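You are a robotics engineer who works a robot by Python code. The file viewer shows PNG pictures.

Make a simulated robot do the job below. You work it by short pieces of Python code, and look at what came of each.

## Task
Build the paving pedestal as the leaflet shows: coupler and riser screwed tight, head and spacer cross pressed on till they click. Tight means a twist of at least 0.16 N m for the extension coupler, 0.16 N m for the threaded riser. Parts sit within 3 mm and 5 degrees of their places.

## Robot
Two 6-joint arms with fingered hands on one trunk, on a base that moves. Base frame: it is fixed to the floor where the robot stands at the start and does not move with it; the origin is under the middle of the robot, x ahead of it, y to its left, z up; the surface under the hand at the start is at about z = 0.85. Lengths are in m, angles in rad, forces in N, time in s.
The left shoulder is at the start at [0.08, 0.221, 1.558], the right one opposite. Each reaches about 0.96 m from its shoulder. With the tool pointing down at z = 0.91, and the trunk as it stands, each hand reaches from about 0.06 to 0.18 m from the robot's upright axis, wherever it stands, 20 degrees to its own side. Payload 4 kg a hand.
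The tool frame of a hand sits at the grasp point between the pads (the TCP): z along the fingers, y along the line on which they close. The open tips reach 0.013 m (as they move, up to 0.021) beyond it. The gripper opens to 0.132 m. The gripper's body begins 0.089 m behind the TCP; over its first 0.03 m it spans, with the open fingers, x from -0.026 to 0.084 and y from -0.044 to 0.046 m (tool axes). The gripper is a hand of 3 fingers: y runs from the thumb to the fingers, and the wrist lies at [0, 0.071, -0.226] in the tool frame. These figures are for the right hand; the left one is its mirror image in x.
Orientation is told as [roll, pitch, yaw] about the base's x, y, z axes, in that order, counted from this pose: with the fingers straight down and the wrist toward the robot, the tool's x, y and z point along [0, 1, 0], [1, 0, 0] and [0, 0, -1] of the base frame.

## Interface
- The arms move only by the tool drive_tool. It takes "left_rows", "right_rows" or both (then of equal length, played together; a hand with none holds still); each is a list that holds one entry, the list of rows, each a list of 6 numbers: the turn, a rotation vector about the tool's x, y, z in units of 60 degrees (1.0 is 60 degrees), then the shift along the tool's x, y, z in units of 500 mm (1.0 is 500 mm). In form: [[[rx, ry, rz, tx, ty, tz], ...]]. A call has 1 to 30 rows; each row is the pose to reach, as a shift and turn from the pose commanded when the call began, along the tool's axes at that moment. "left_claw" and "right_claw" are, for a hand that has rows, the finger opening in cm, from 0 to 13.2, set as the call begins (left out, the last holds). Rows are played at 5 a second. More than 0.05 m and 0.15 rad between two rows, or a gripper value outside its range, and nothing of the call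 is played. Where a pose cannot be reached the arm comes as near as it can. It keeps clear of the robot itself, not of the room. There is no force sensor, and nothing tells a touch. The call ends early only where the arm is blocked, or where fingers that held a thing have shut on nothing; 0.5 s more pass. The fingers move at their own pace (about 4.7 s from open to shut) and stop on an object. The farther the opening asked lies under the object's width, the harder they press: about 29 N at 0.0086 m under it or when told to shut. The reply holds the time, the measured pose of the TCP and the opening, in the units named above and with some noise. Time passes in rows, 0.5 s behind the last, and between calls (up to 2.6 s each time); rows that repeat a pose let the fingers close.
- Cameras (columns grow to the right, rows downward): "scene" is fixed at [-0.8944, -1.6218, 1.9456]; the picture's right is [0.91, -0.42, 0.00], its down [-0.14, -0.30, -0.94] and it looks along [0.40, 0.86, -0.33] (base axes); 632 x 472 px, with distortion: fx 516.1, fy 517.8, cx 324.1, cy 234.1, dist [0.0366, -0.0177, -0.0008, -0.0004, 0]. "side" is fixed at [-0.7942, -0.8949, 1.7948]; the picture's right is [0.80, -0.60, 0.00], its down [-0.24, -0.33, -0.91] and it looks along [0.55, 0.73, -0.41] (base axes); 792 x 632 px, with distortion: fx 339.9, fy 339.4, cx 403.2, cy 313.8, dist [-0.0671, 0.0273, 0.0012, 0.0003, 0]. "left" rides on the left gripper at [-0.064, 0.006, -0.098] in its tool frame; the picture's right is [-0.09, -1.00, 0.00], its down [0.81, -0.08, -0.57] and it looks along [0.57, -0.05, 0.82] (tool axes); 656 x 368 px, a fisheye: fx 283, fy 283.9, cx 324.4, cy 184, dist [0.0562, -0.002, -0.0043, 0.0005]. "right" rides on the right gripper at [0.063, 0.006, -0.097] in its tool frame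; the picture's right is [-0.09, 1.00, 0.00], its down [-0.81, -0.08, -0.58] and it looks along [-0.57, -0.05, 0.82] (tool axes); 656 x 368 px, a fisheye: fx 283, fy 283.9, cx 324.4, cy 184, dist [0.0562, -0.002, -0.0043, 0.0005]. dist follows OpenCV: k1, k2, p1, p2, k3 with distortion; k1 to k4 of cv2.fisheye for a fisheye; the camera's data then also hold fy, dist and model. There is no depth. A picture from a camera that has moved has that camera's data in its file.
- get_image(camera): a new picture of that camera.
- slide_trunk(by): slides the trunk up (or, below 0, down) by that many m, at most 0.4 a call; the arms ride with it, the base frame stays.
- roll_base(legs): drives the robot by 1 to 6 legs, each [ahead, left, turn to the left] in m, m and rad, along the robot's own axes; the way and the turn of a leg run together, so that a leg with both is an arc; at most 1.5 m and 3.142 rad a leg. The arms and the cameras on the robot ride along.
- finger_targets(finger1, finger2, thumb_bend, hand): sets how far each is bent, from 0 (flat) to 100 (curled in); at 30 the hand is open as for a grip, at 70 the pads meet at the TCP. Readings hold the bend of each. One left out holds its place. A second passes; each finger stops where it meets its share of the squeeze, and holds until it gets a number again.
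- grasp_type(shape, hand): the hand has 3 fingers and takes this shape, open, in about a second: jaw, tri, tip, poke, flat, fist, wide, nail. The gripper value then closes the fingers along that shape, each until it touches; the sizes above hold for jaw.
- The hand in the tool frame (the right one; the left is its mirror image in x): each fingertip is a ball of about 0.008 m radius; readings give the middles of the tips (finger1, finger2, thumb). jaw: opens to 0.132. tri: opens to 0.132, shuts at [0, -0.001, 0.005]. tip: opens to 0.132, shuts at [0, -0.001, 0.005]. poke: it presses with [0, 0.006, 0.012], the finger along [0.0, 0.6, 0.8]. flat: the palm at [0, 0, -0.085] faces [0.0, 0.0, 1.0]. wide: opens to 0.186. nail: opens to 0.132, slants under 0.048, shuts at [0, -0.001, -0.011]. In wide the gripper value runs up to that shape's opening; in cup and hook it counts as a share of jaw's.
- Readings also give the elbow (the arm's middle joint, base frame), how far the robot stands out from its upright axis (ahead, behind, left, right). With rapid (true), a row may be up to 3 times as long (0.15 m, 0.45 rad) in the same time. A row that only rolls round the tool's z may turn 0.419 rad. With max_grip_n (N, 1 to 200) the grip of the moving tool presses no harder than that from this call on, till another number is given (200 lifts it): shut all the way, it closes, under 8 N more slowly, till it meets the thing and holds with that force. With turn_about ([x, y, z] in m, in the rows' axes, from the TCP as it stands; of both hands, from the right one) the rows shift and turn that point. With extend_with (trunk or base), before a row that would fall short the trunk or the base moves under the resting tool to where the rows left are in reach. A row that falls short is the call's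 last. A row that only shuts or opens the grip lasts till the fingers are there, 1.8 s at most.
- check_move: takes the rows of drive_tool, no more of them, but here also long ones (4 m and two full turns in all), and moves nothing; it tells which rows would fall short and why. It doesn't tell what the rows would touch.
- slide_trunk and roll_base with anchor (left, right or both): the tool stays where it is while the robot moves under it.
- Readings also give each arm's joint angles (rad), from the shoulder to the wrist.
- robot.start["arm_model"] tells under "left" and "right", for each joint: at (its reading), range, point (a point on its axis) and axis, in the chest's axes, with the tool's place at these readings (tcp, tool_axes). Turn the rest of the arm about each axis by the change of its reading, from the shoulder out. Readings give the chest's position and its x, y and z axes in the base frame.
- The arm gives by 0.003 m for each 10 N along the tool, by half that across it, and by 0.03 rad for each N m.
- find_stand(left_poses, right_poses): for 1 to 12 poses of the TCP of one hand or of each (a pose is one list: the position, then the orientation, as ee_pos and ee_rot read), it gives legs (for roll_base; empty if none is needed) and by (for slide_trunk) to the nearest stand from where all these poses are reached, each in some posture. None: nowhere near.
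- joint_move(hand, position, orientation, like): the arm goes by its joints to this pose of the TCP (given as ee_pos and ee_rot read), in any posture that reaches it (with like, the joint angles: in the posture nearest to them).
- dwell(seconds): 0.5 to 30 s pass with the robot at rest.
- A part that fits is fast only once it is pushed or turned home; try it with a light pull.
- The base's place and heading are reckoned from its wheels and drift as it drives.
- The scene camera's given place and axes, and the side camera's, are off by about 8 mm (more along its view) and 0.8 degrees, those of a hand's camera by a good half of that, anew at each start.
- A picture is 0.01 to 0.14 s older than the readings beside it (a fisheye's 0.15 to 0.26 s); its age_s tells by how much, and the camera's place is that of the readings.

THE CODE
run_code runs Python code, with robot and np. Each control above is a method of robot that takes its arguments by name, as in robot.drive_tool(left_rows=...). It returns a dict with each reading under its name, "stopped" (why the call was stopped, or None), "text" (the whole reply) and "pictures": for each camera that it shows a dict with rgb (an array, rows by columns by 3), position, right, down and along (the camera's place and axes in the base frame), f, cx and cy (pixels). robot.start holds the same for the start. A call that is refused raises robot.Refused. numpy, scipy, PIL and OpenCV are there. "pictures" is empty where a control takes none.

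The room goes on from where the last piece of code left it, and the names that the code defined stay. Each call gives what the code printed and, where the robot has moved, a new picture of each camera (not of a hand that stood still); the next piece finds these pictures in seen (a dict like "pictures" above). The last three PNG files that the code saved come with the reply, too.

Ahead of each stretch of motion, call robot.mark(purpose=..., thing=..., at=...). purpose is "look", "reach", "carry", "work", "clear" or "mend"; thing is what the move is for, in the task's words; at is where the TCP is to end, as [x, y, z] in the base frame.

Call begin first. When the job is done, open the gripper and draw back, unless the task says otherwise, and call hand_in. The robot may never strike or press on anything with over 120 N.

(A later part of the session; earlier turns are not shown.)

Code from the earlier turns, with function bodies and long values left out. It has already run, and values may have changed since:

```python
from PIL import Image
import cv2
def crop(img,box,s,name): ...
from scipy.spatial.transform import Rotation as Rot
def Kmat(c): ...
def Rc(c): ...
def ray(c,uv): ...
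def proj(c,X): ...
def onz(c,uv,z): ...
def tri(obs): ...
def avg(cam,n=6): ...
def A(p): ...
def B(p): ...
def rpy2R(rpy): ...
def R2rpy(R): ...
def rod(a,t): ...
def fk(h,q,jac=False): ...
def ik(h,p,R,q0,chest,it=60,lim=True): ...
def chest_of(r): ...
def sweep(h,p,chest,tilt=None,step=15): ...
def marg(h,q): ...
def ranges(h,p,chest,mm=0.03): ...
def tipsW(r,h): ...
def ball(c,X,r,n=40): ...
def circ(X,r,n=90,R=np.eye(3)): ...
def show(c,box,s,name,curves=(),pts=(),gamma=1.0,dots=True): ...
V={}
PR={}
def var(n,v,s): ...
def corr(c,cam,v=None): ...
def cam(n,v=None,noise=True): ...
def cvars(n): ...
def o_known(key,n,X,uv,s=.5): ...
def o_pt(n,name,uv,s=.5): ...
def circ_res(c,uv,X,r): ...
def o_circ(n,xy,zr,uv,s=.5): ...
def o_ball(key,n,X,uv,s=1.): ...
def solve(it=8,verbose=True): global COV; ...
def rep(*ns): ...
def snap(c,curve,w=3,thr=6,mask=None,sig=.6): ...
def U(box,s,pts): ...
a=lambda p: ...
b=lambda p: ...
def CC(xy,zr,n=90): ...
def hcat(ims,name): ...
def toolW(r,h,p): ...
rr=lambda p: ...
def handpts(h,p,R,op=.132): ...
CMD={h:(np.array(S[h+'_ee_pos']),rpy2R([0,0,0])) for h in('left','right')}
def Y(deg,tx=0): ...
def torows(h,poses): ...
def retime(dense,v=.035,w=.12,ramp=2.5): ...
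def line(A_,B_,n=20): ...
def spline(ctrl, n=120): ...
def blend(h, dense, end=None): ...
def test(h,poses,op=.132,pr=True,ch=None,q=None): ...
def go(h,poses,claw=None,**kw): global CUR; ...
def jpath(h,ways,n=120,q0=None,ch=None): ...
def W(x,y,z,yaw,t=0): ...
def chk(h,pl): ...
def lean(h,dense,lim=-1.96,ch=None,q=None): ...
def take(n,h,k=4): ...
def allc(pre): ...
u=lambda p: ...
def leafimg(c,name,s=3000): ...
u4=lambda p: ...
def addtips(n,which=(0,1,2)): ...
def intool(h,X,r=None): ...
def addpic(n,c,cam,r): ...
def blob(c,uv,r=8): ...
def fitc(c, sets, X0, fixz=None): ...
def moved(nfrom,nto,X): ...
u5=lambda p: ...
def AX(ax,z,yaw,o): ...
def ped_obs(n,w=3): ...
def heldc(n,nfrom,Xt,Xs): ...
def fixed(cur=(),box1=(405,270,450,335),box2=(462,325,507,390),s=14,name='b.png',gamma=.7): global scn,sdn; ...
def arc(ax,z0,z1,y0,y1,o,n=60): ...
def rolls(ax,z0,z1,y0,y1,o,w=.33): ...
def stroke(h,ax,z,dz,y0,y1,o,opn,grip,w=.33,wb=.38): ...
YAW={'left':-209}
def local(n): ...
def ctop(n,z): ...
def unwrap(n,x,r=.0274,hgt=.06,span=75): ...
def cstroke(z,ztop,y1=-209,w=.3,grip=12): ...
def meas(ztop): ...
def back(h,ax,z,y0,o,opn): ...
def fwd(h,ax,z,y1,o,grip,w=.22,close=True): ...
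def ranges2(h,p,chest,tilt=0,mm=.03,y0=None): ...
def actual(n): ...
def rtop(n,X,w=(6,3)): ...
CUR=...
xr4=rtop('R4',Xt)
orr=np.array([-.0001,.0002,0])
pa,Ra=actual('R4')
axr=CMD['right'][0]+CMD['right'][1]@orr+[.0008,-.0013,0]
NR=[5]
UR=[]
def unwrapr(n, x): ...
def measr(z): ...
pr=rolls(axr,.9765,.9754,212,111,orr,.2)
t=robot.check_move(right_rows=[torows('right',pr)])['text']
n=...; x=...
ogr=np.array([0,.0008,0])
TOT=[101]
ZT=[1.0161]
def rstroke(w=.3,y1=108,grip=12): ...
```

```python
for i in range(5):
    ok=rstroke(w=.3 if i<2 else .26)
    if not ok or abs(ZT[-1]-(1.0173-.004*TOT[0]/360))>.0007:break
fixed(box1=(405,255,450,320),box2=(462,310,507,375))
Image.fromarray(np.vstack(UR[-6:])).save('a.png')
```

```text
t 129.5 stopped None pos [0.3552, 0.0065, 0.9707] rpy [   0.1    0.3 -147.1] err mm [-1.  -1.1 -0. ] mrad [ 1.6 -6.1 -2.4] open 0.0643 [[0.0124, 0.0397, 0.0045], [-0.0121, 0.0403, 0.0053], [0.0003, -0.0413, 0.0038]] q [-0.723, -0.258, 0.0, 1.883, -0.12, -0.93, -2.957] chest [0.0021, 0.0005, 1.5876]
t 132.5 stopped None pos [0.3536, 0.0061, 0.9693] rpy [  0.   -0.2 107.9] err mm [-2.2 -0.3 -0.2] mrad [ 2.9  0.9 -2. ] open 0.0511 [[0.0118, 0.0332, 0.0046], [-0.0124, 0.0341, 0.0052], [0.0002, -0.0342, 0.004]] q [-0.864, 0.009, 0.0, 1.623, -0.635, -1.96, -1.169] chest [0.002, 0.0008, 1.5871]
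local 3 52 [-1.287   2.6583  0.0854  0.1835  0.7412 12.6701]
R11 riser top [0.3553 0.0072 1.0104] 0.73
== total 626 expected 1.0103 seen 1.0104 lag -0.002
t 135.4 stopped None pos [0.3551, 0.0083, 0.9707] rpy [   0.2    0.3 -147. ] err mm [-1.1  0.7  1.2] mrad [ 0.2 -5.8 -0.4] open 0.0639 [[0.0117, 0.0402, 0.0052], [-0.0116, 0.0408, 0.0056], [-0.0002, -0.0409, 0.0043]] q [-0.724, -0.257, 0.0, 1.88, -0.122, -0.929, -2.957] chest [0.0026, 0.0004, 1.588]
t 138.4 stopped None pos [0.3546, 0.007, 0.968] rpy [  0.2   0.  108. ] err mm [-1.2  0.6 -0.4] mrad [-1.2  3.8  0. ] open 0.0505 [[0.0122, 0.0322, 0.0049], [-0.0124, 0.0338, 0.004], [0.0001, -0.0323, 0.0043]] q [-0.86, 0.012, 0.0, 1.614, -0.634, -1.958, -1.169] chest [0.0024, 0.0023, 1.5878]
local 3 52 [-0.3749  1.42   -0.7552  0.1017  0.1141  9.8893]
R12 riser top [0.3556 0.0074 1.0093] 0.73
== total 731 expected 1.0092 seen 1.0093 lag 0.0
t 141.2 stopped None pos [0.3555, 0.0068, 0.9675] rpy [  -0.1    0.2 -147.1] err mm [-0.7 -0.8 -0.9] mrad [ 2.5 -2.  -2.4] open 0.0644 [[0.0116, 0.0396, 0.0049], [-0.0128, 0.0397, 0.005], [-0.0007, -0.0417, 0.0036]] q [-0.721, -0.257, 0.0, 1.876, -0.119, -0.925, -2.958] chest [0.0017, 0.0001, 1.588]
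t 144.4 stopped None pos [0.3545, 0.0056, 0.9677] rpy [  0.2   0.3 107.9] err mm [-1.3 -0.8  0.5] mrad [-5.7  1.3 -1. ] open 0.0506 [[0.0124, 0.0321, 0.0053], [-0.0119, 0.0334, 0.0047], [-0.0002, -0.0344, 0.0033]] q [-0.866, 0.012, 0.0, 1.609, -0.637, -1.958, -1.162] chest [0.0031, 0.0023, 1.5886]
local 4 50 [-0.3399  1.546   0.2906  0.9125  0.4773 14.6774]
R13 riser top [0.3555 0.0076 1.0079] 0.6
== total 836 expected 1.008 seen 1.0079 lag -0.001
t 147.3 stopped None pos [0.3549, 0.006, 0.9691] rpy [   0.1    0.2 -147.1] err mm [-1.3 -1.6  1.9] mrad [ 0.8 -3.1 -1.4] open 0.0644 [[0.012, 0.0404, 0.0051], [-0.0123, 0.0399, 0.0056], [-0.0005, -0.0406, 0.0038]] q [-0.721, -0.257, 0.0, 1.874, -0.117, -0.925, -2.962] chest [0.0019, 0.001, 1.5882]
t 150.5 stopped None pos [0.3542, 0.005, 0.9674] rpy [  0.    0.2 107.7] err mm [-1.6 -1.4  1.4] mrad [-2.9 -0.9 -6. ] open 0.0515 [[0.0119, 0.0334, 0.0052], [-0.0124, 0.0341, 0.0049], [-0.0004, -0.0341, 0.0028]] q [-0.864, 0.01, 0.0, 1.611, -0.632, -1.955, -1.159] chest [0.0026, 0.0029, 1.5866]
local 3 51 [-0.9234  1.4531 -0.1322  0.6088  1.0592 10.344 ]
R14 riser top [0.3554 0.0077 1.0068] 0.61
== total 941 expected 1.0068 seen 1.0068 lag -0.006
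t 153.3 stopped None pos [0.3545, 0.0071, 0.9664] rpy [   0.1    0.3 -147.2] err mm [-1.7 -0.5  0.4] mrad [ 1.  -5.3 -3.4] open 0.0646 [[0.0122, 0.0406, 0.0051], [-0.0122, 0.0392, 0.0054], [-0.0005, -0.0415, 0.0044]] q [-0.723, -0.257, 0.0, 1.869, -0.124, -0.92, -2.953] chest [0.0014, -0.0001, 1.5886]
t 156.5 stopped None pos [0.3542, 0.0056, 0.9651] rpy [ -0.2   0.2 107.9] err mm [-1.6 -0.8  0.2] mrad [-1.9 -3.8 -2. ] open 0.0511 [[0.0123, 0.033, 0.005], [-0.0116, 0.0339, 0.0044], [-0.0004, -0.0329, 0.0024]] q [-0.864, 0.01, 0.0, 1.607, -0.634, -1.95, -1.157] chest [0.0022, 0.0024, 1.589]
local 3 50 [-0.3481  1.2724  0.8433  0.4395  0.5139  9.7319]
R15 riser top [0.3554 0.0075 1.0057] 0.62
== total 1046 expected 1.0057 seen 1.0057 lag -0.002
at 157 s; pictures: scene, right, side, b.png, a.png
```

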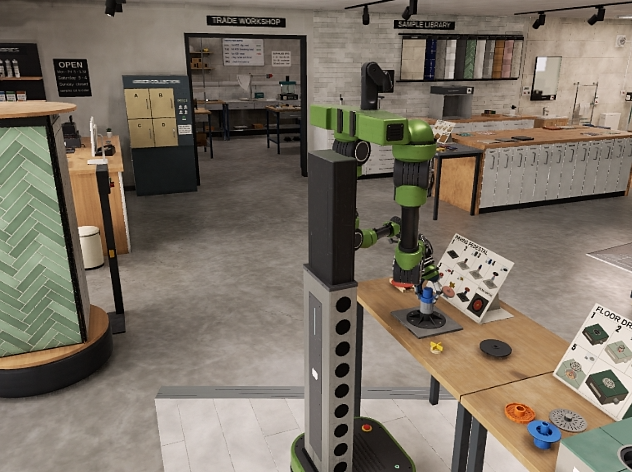

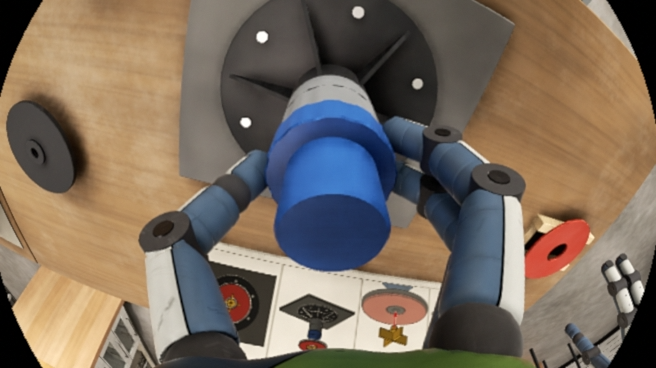

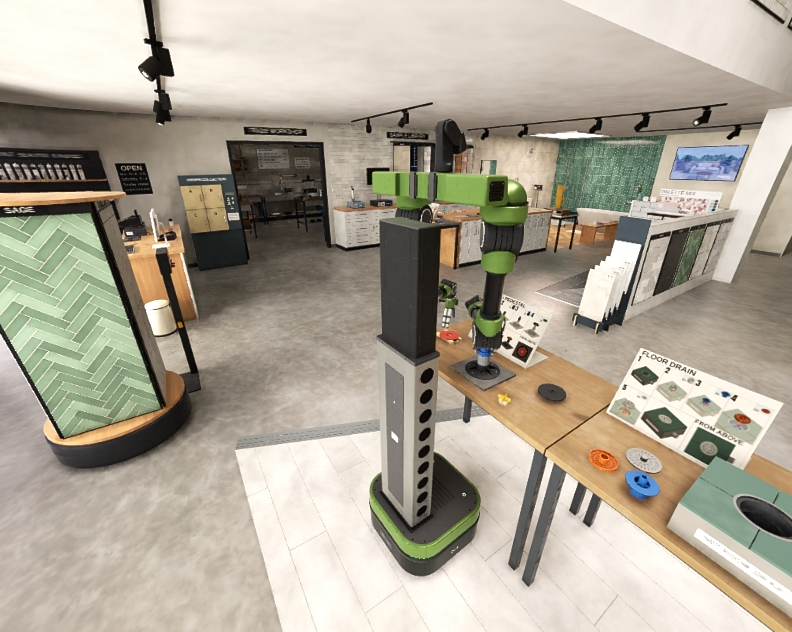

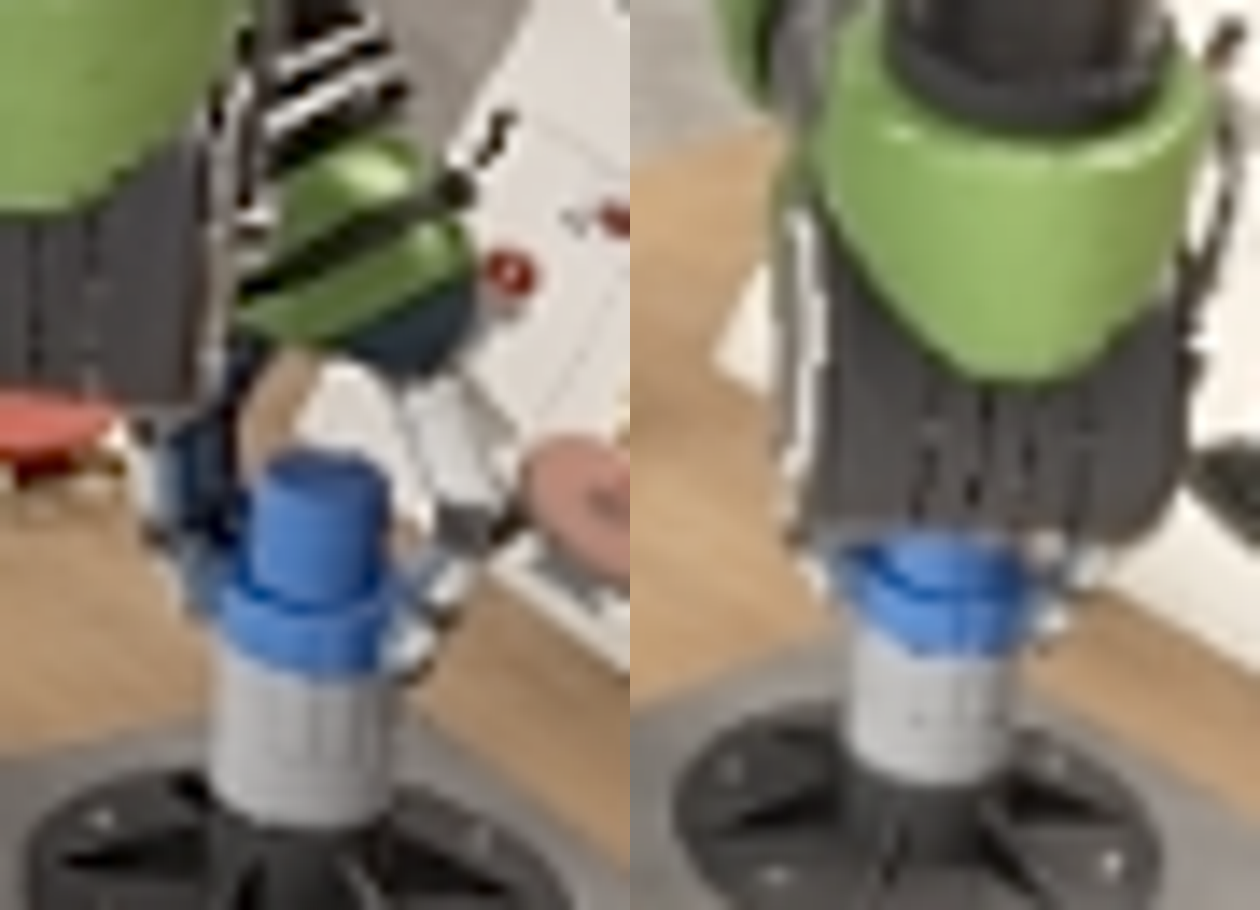

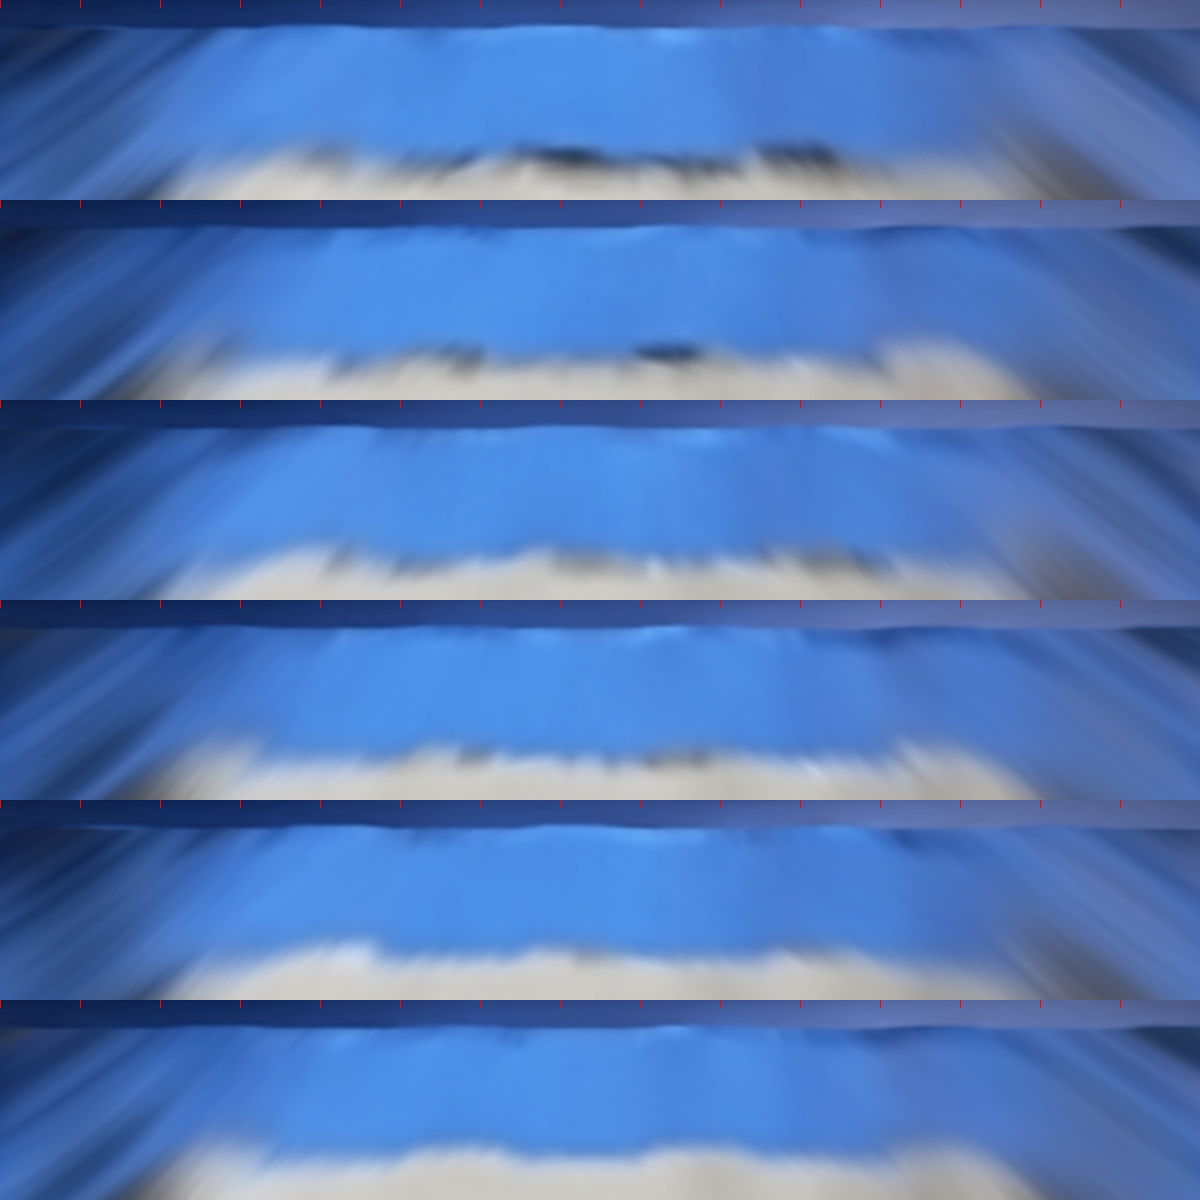

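```python
z=.9765-.004*TOT[0]/360
back('right',axr,z,196,ogr,6.5);measr(1.0057)
fwd('right',axr,z,131,ogr,12,w=.16);n,x=measr(1.0053)
show(cam(n),(130,0,530,290),3.2,'c.png',[circ(x,.0189)],gamma=.6);fixed(box1=(405,255,450,320),box2=(462,310,507,375))
```

```text
t 159.4 stopped None pos [0.3553, 0.0054, 0.9645] rpy [   0.1    0.1 -164. ] err mm [-1.  -2.  -0.4] mrad [-1.4 -2.5  0.3] open 0.0647 [[0.0118, 0.0388, 0.0056], [-0.0126, 0.0393, 0.0048], [0.0003, -0.0404, 0.0037]] q [-0.789, -0.237, 0.0, 1.85, -0.38, -1.012, -2.531] chest [0.0013, 0.0007, 1.5886]
local 3 52 [-1.8578  1.065  -1.704   0.8452  0.5218 -1.0863]
R16 riser top [0.3542 0.0079 1.0059] 0.76
t 162.6 stopped None pos [0.3527, 0.0044, 0.9653] rpy [  0.1  -0.2 131.6] err mm [-3.4 -2.2  1.1] mrad [0.9 3.5 9.6] open 0.0506 [[0.0125, 0.033, 0.0047], [-0.0125, 0.0355, 0.0047], [0.0002, -0.0331, 0.0042]] q [-0.887, -0.061, 0.0, 1.682, -0.695, -1.712, -1.48] chest [0.001, 0.0003, 1.5886]
local 3 52 [-0.1614  1.7205 -0.8163  0.7411 -0.0798  9.0797]
R17 riser top [0.3547 0.0077 1.0055] 0.6
at 163 s; pictures: scene, right, side, a.png, c.png, b.png
```

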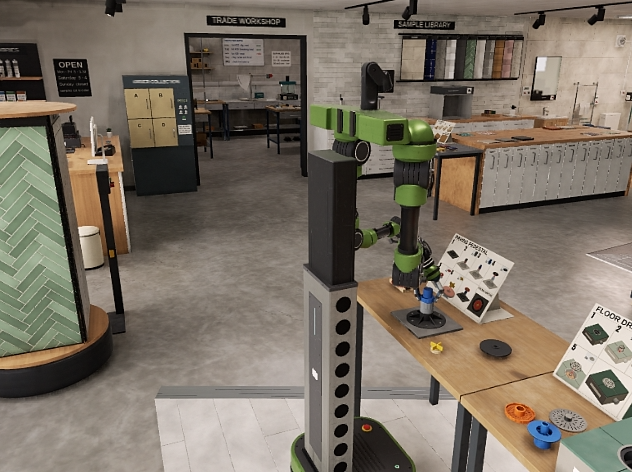

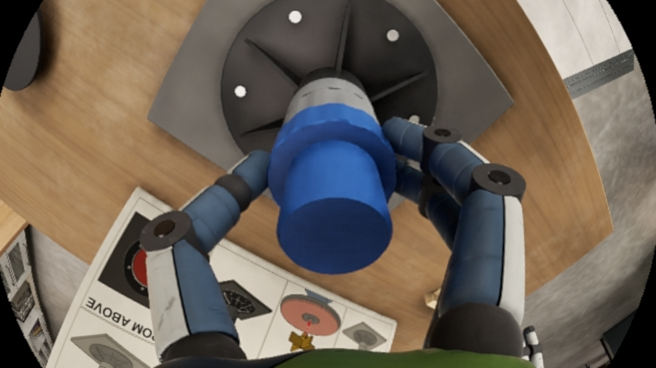

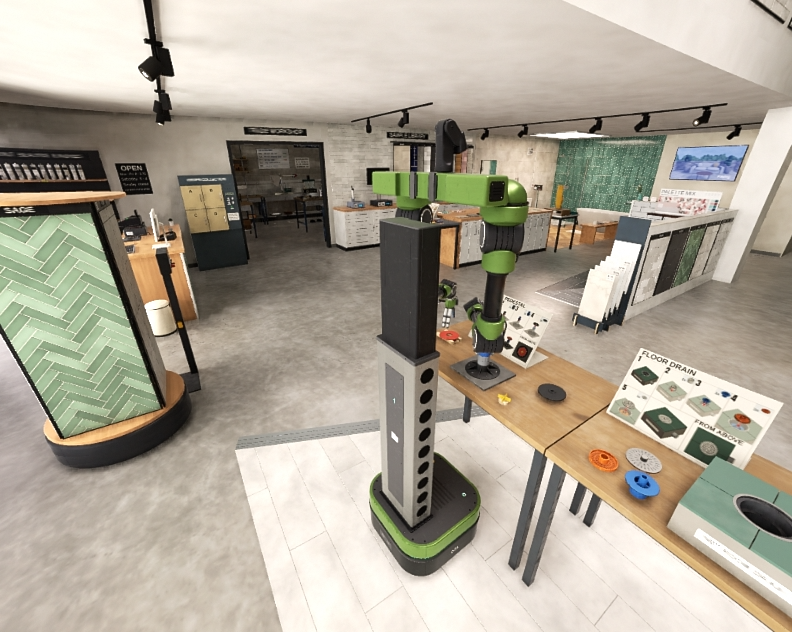

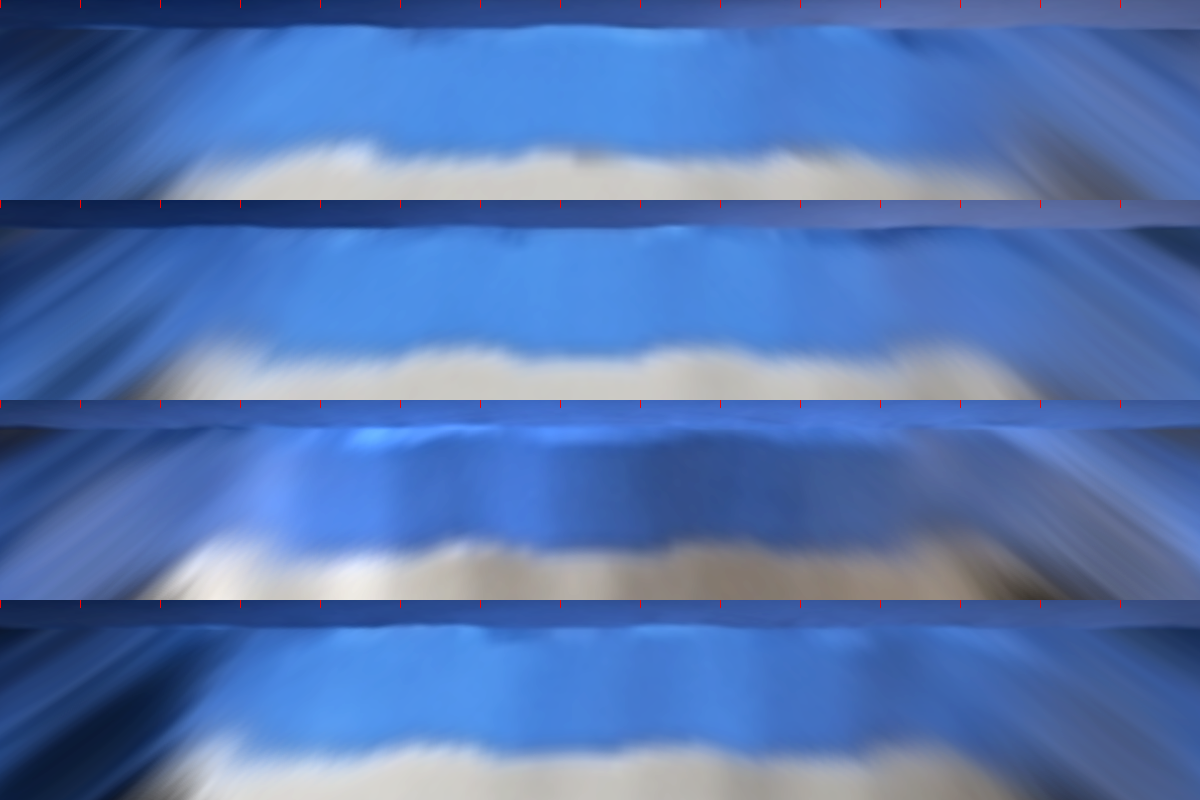

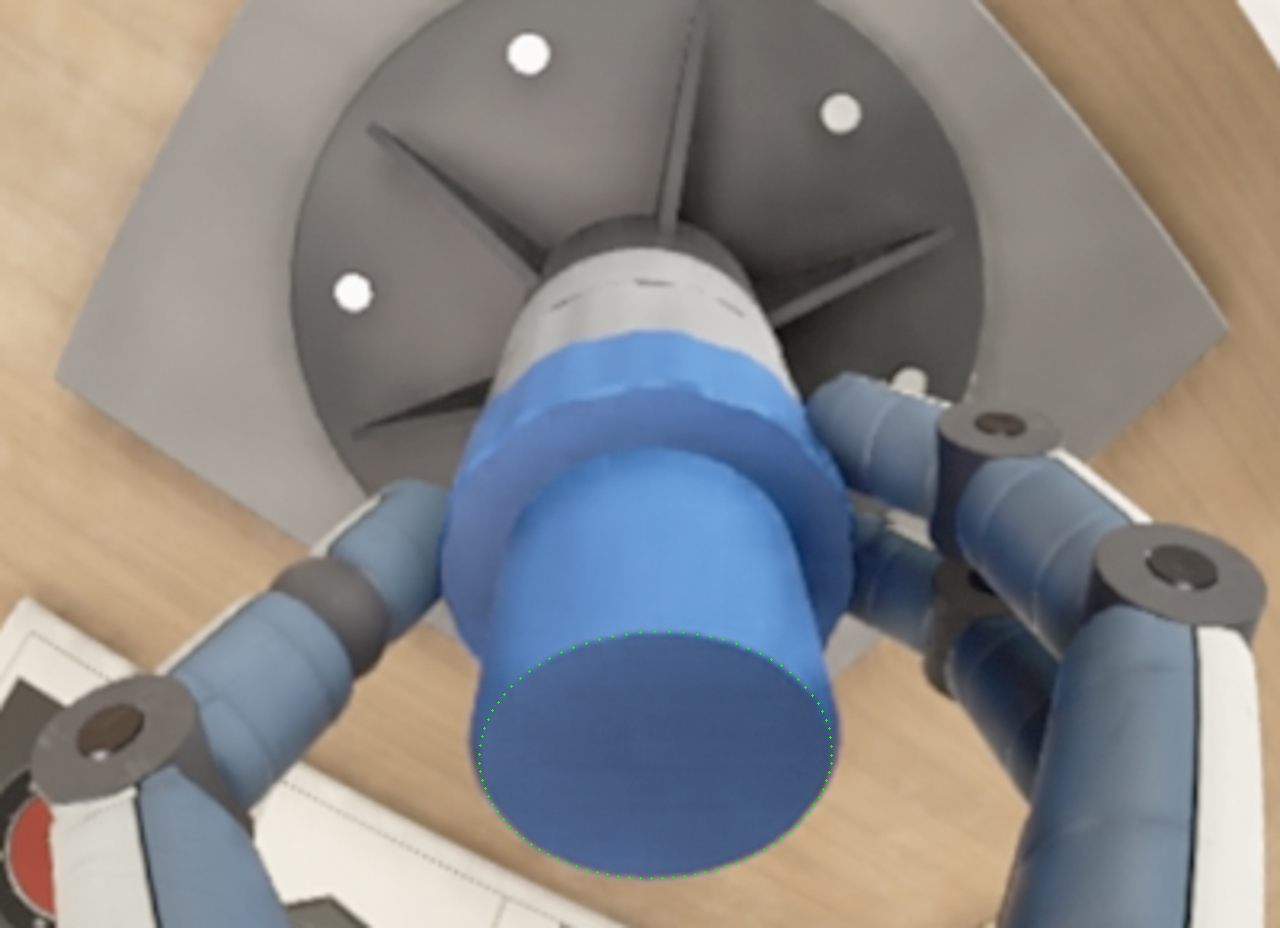

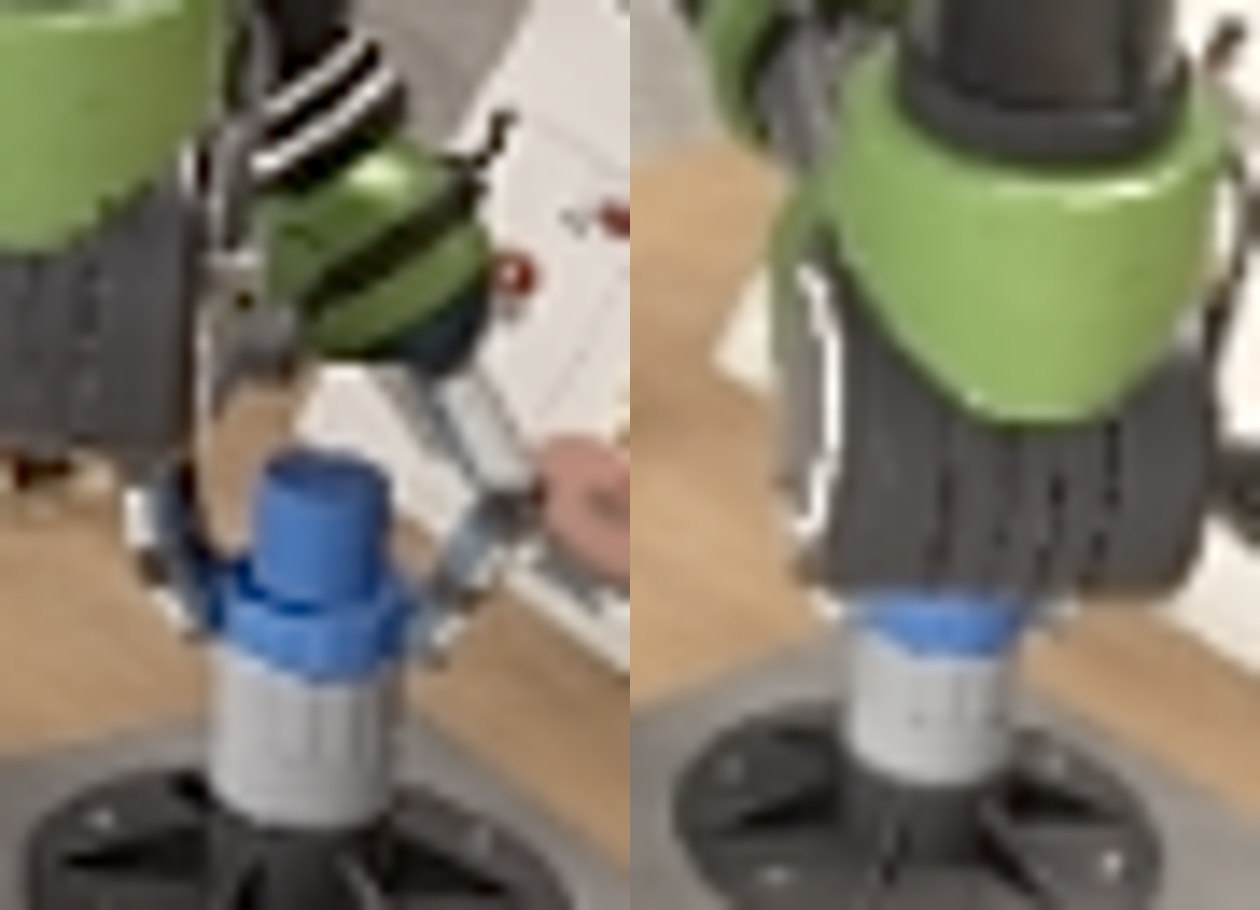

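```python
p0=CMD['right'][0]
pr=retime(blend('right',spline([[*p0,131,0],[p0[0],p0[1],1.06,133,0],[.40,-.12,1.055,135,0],[.459,-.308,1.0,138,0],[.459,-.308,.925,138,0]])),.04,.13,ramp=3)
pr=[(p0+[0,0,.0005],CMD['right'][1]),(p0+[0,0,.003],CMD['right'][1])]+pr
test('right',pr);t=robot.check_move(right_rows=[torows('right',pr)])['text'];print(t)
if t.startswith('every'):
    robot.mark(purpose='reach',thing='head',at=[.4573,-.3078,.873])
    go('right',pr,claw=13.2)
    take('R18','right');show(cam('R18'),(0,0,656,368),2.4,'a.png',allc(['head','ped']),gamma=.7);fixed(box1=(405,275,450,340),box2=(462,330,507,395))
```

```text
[0.356 0.007 0.965] [  0.   0. 131.] [-0.88 -0.05  0.    1.67 -0.69 -1.72 -1.48] e0.0000 m0.29 leaf0.173 zmin0.952
[0.356 0.007 0.967] [  0.   0. 131.] [-0.88 -0.05  0.    1.68 -0.69 -1.73 -1.48] e0.0000 m0.28 leaf0.174 zmin0.954
[0.356 0.006 0.977] [  0.   0. 131.] [-0.88 -0.05  0.    1.71 -0.7  -1.74 -1.5 ] e0.0000 m0.26 leaf0.178 zmin0.964
[0.357 0.003 1.002] [  0.   0. 132.] [-0.88 -0.06  0.    1.79 -0.71 -1.79 -1.56] e0.0000 m0.22 leaf0.189 zmin0.989
[ 0.362 -0.01   1.037] [  0.   0. 133.] [-0.84 -0.07  0.    1.9  -0.72 -1.83 -1.67] e0.0000 m0.17 leaf0.200 zmin1.024
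[ 0.372 -0.04   1.056] [  0.   0. 134.] [-0.76 -0.1   0.    1.99 -0.72 -1.82 -1.78] e0.0000 m0.19 leaf0.198 zmin1.043
[ 0.384 -0.075  1.056] [  0.   0. 134.] [-0.65 -0.14  0.    2.03 -0.7  -1.74 -1.87] e0.0000 m0.26 leaf0.188 zmin1.043
[ 0.396 -0.111  1.052] [  0.   0. 135.] [-0.54 -0.17  0.    2.05 -0.68 -1.66 -1.95] e0.0000 m0.35 leaf0.183 zmin1.039
[ 0.408 -0.146  1.045] [  0.   0. 135.] [-0.42 -0.19  0.    2.05 -0.64 -1.56 -2.04] e0.0000 m0.44 leaf0.184 zmin1.032
[ 0.419 -0.182  1.036] [  0.   0. 136.] [-0.3  -0.2   0.    2.03 -0.6  -1.47 -2.12] e0.0000 m0.53 leaf0.193 zmin1.023
[ 0.43  -0.217  1.027] [  0.   0. 137.] [-0.18 -0.2   0.    2.   -0.56 -1.37 -2.22] e0.0000 m0.57 leaf0.207 zmin1.014
[ 0.441 -0.25   1.013] [  0.   0. 137.] [-0.06 -0.19  0.    1.95 -0.51 -1.28 -2.3 ] e0.0000 m0.62 leaf0.219 zmin1.000
[ 0.45  -0.28   0.992] [  0.   0. 138.] [ 0.04 -0.17  0.    1.87 -0.47 -1.18 -2.37] e0.0000 m0.63 leaf0.214 zmin0.979
[ 0.457 -0.301  0.962] [  0.   0. 138.] [ 0.1  -0.15  0.    1.76 -0.45 -1.07 -2.4 ] e0.0000 m0.60 leaf0.209 zmin0.949
[ 0.459 -0.307  0.938] [  0.   0. 138.] [ 0.12 -0.13  0.    1.68 -0.46 -1.   -2.38] e0.0000 m0.62 leaf0.202 zmin0.925
[ 0.459 -0.308  0.925] [  0.   0. 138.] [ 0.12 -0.13  0.    1.64 -0.47 -0.96 -2.37] e0.0000 m0.63 leaf0.199 zmin0.912
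every row is in reach
right fingertips at the last pose, as now bent (base frame): [[0.426, -0.296, 0.92], [0.44, -0.276, 0.92], [0.483, -0.331, 0.921]]
t 168.2 stopped None pos [0.4572, -0.3099, 0.9255] rpy [ -0.1  -0.1 137.9] err mm [-1.8 -1.9  0.5] mrad [ 2.2 -0.6 -2.6] open 0.1321 [[0.0125, 0.0744, 0.0052], [-0.0109, 0.0747, 0.0058], [-0.0001, -0.075, 0.0049]] q [0.127, -0.134, 0.0, 1.642, -0.464, -0.956, -2.368] chest [0.0024, 0.0004, 1.5873]
at 168 s; pictures: scene, right, side, a.png, b.png
```

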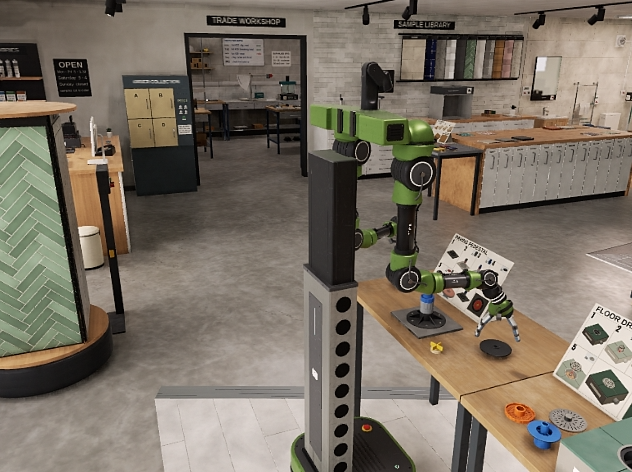

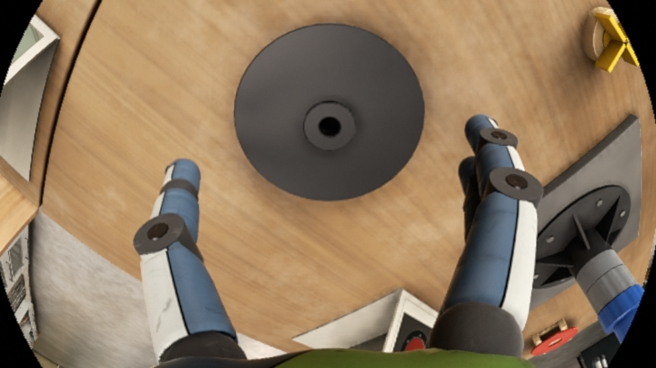

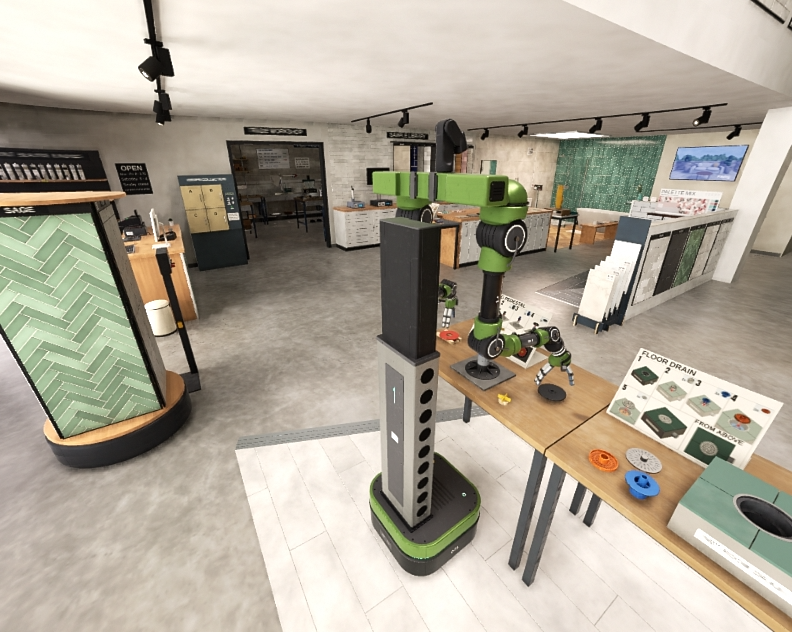

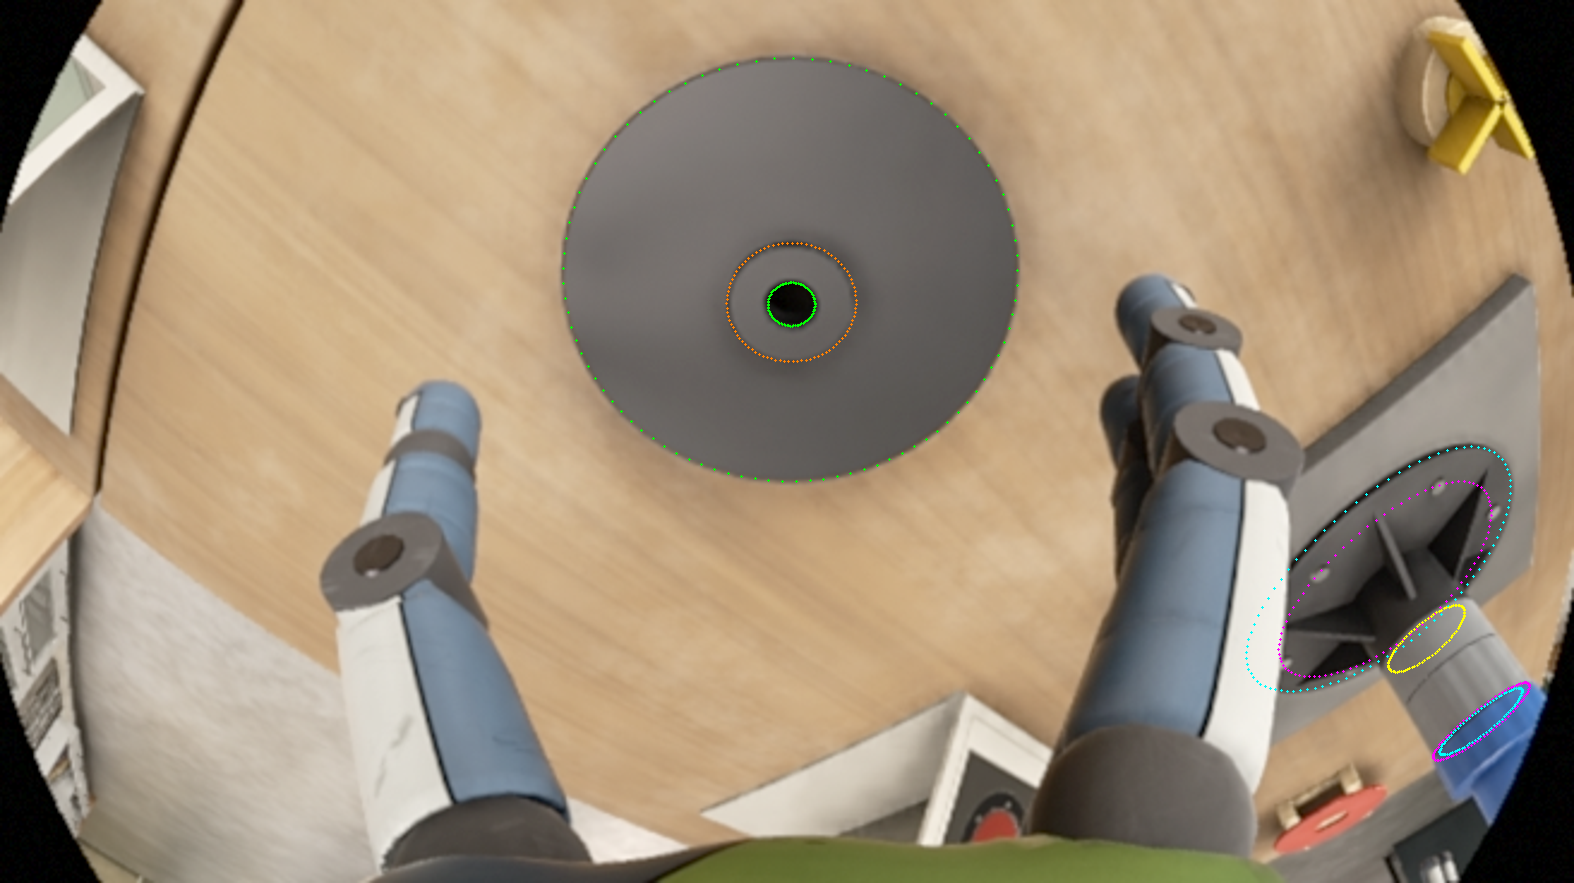

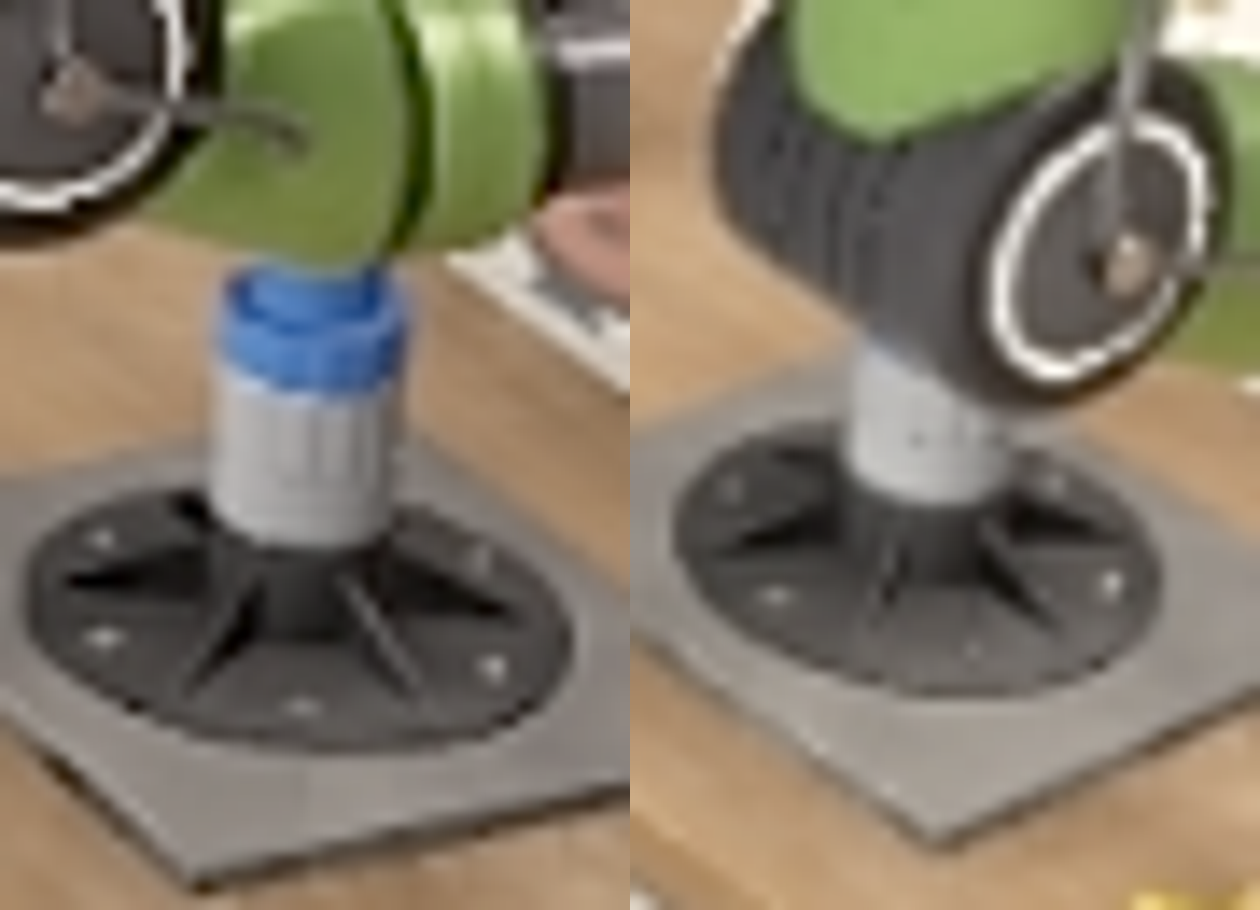

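```python
c=cam('R18')
o_circ('R18','head','head_o',snap(c,CC('head','head_o'),2.5,mask=lambda x,y:y>60),.5)
o_circ('R18','head','head_h',snap(c,CC('head','head_h'),2.5),.5)
o_circ('R18','head','head_b',snap(c,CC('head','head_b'),2,thr=2,mask=lambda x,y:y>122),.7)
for n,p in [('pN',(1532,286)),('pL',(1533,563)),('xc',(1500,100)),('s3',(1439,486)),('s4',(1320,573)),('s2',(1494,511)),('lBR',(966,694))]:o_pt('R18',n,u(p),.8)
addtips('R18')
for n in['R15','R6']:
    PR['pn_'+n]=(PR['pn_'+n][0],np.array([.0005]*3+[.003]*3))
    o_circ(n,'head','head_o',snap(cam(n),CC('head','head_o'),3,mask=lambda x,y:x<12+(y-(110 if n=='R15' else 95))*.45),.6)
solve(4,False);rep('cam_right','pn_R18','head','head_o','head_b','head_h','xc','ris_b','cpl_b','pN')
hz=V['head_o'][0];hr=V['head_o'][1]
cur=[circ(np.r_[V['head'],hz],hr),circ(np.r_[V['head'],hz-.006],hr),circ(np.r_[V['head'],.85],.024)]
hcat([show(cam('R2'),(590,10,656,140),6,None,cur,gamma=.45),show(cam('L14'),(250,295,350,365),8,None,cur,gamma=.45)],'a.png')
hcat([show(cam('L2'),(10,275,90,340),9,None,gamma=.45),show(cam('R0'),(120,140,260,270),5,None,cur,gamma=.45)],'b.png')
leafimg(cam('R15'),'c.png',3500)
```

```text
cam_right [-0.002   0.0023 -0.0116 -0.0005  0.0036  0.0016] +- [0.3 0.4 0.6 2.1 1.6 1.5]
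pn_R18 [ 0.0004  0.0005 -0.0013 -0.0006  0.0006 -0.0017] +- [0.6 0.6 0.6 2.2 2.5 1.9]
head [ 0.4578 -0.308 ] +- [0.6 0.5]
head_o [0.8706 0.0602] +- [0.7 0.3]
head_b [0.8746 0.0156] +- [0.8 0.2]
head_h [0.8746 0.0066] +- [0.8 0.1]
xc [ 0.2525 -0.2077  0.8771] +- [0.8 0.8 0.8]
ris_b [0.8506 0.0224] +- [1.  0.9]
cpl_b [0.8506 0.0223] +- [1.  1.1]
pN [ 0.2394 -0.1054  0.8589] +- [0.6 0.7 0.7]
at 168 s; pictures: a.png, b.png, c.png
```

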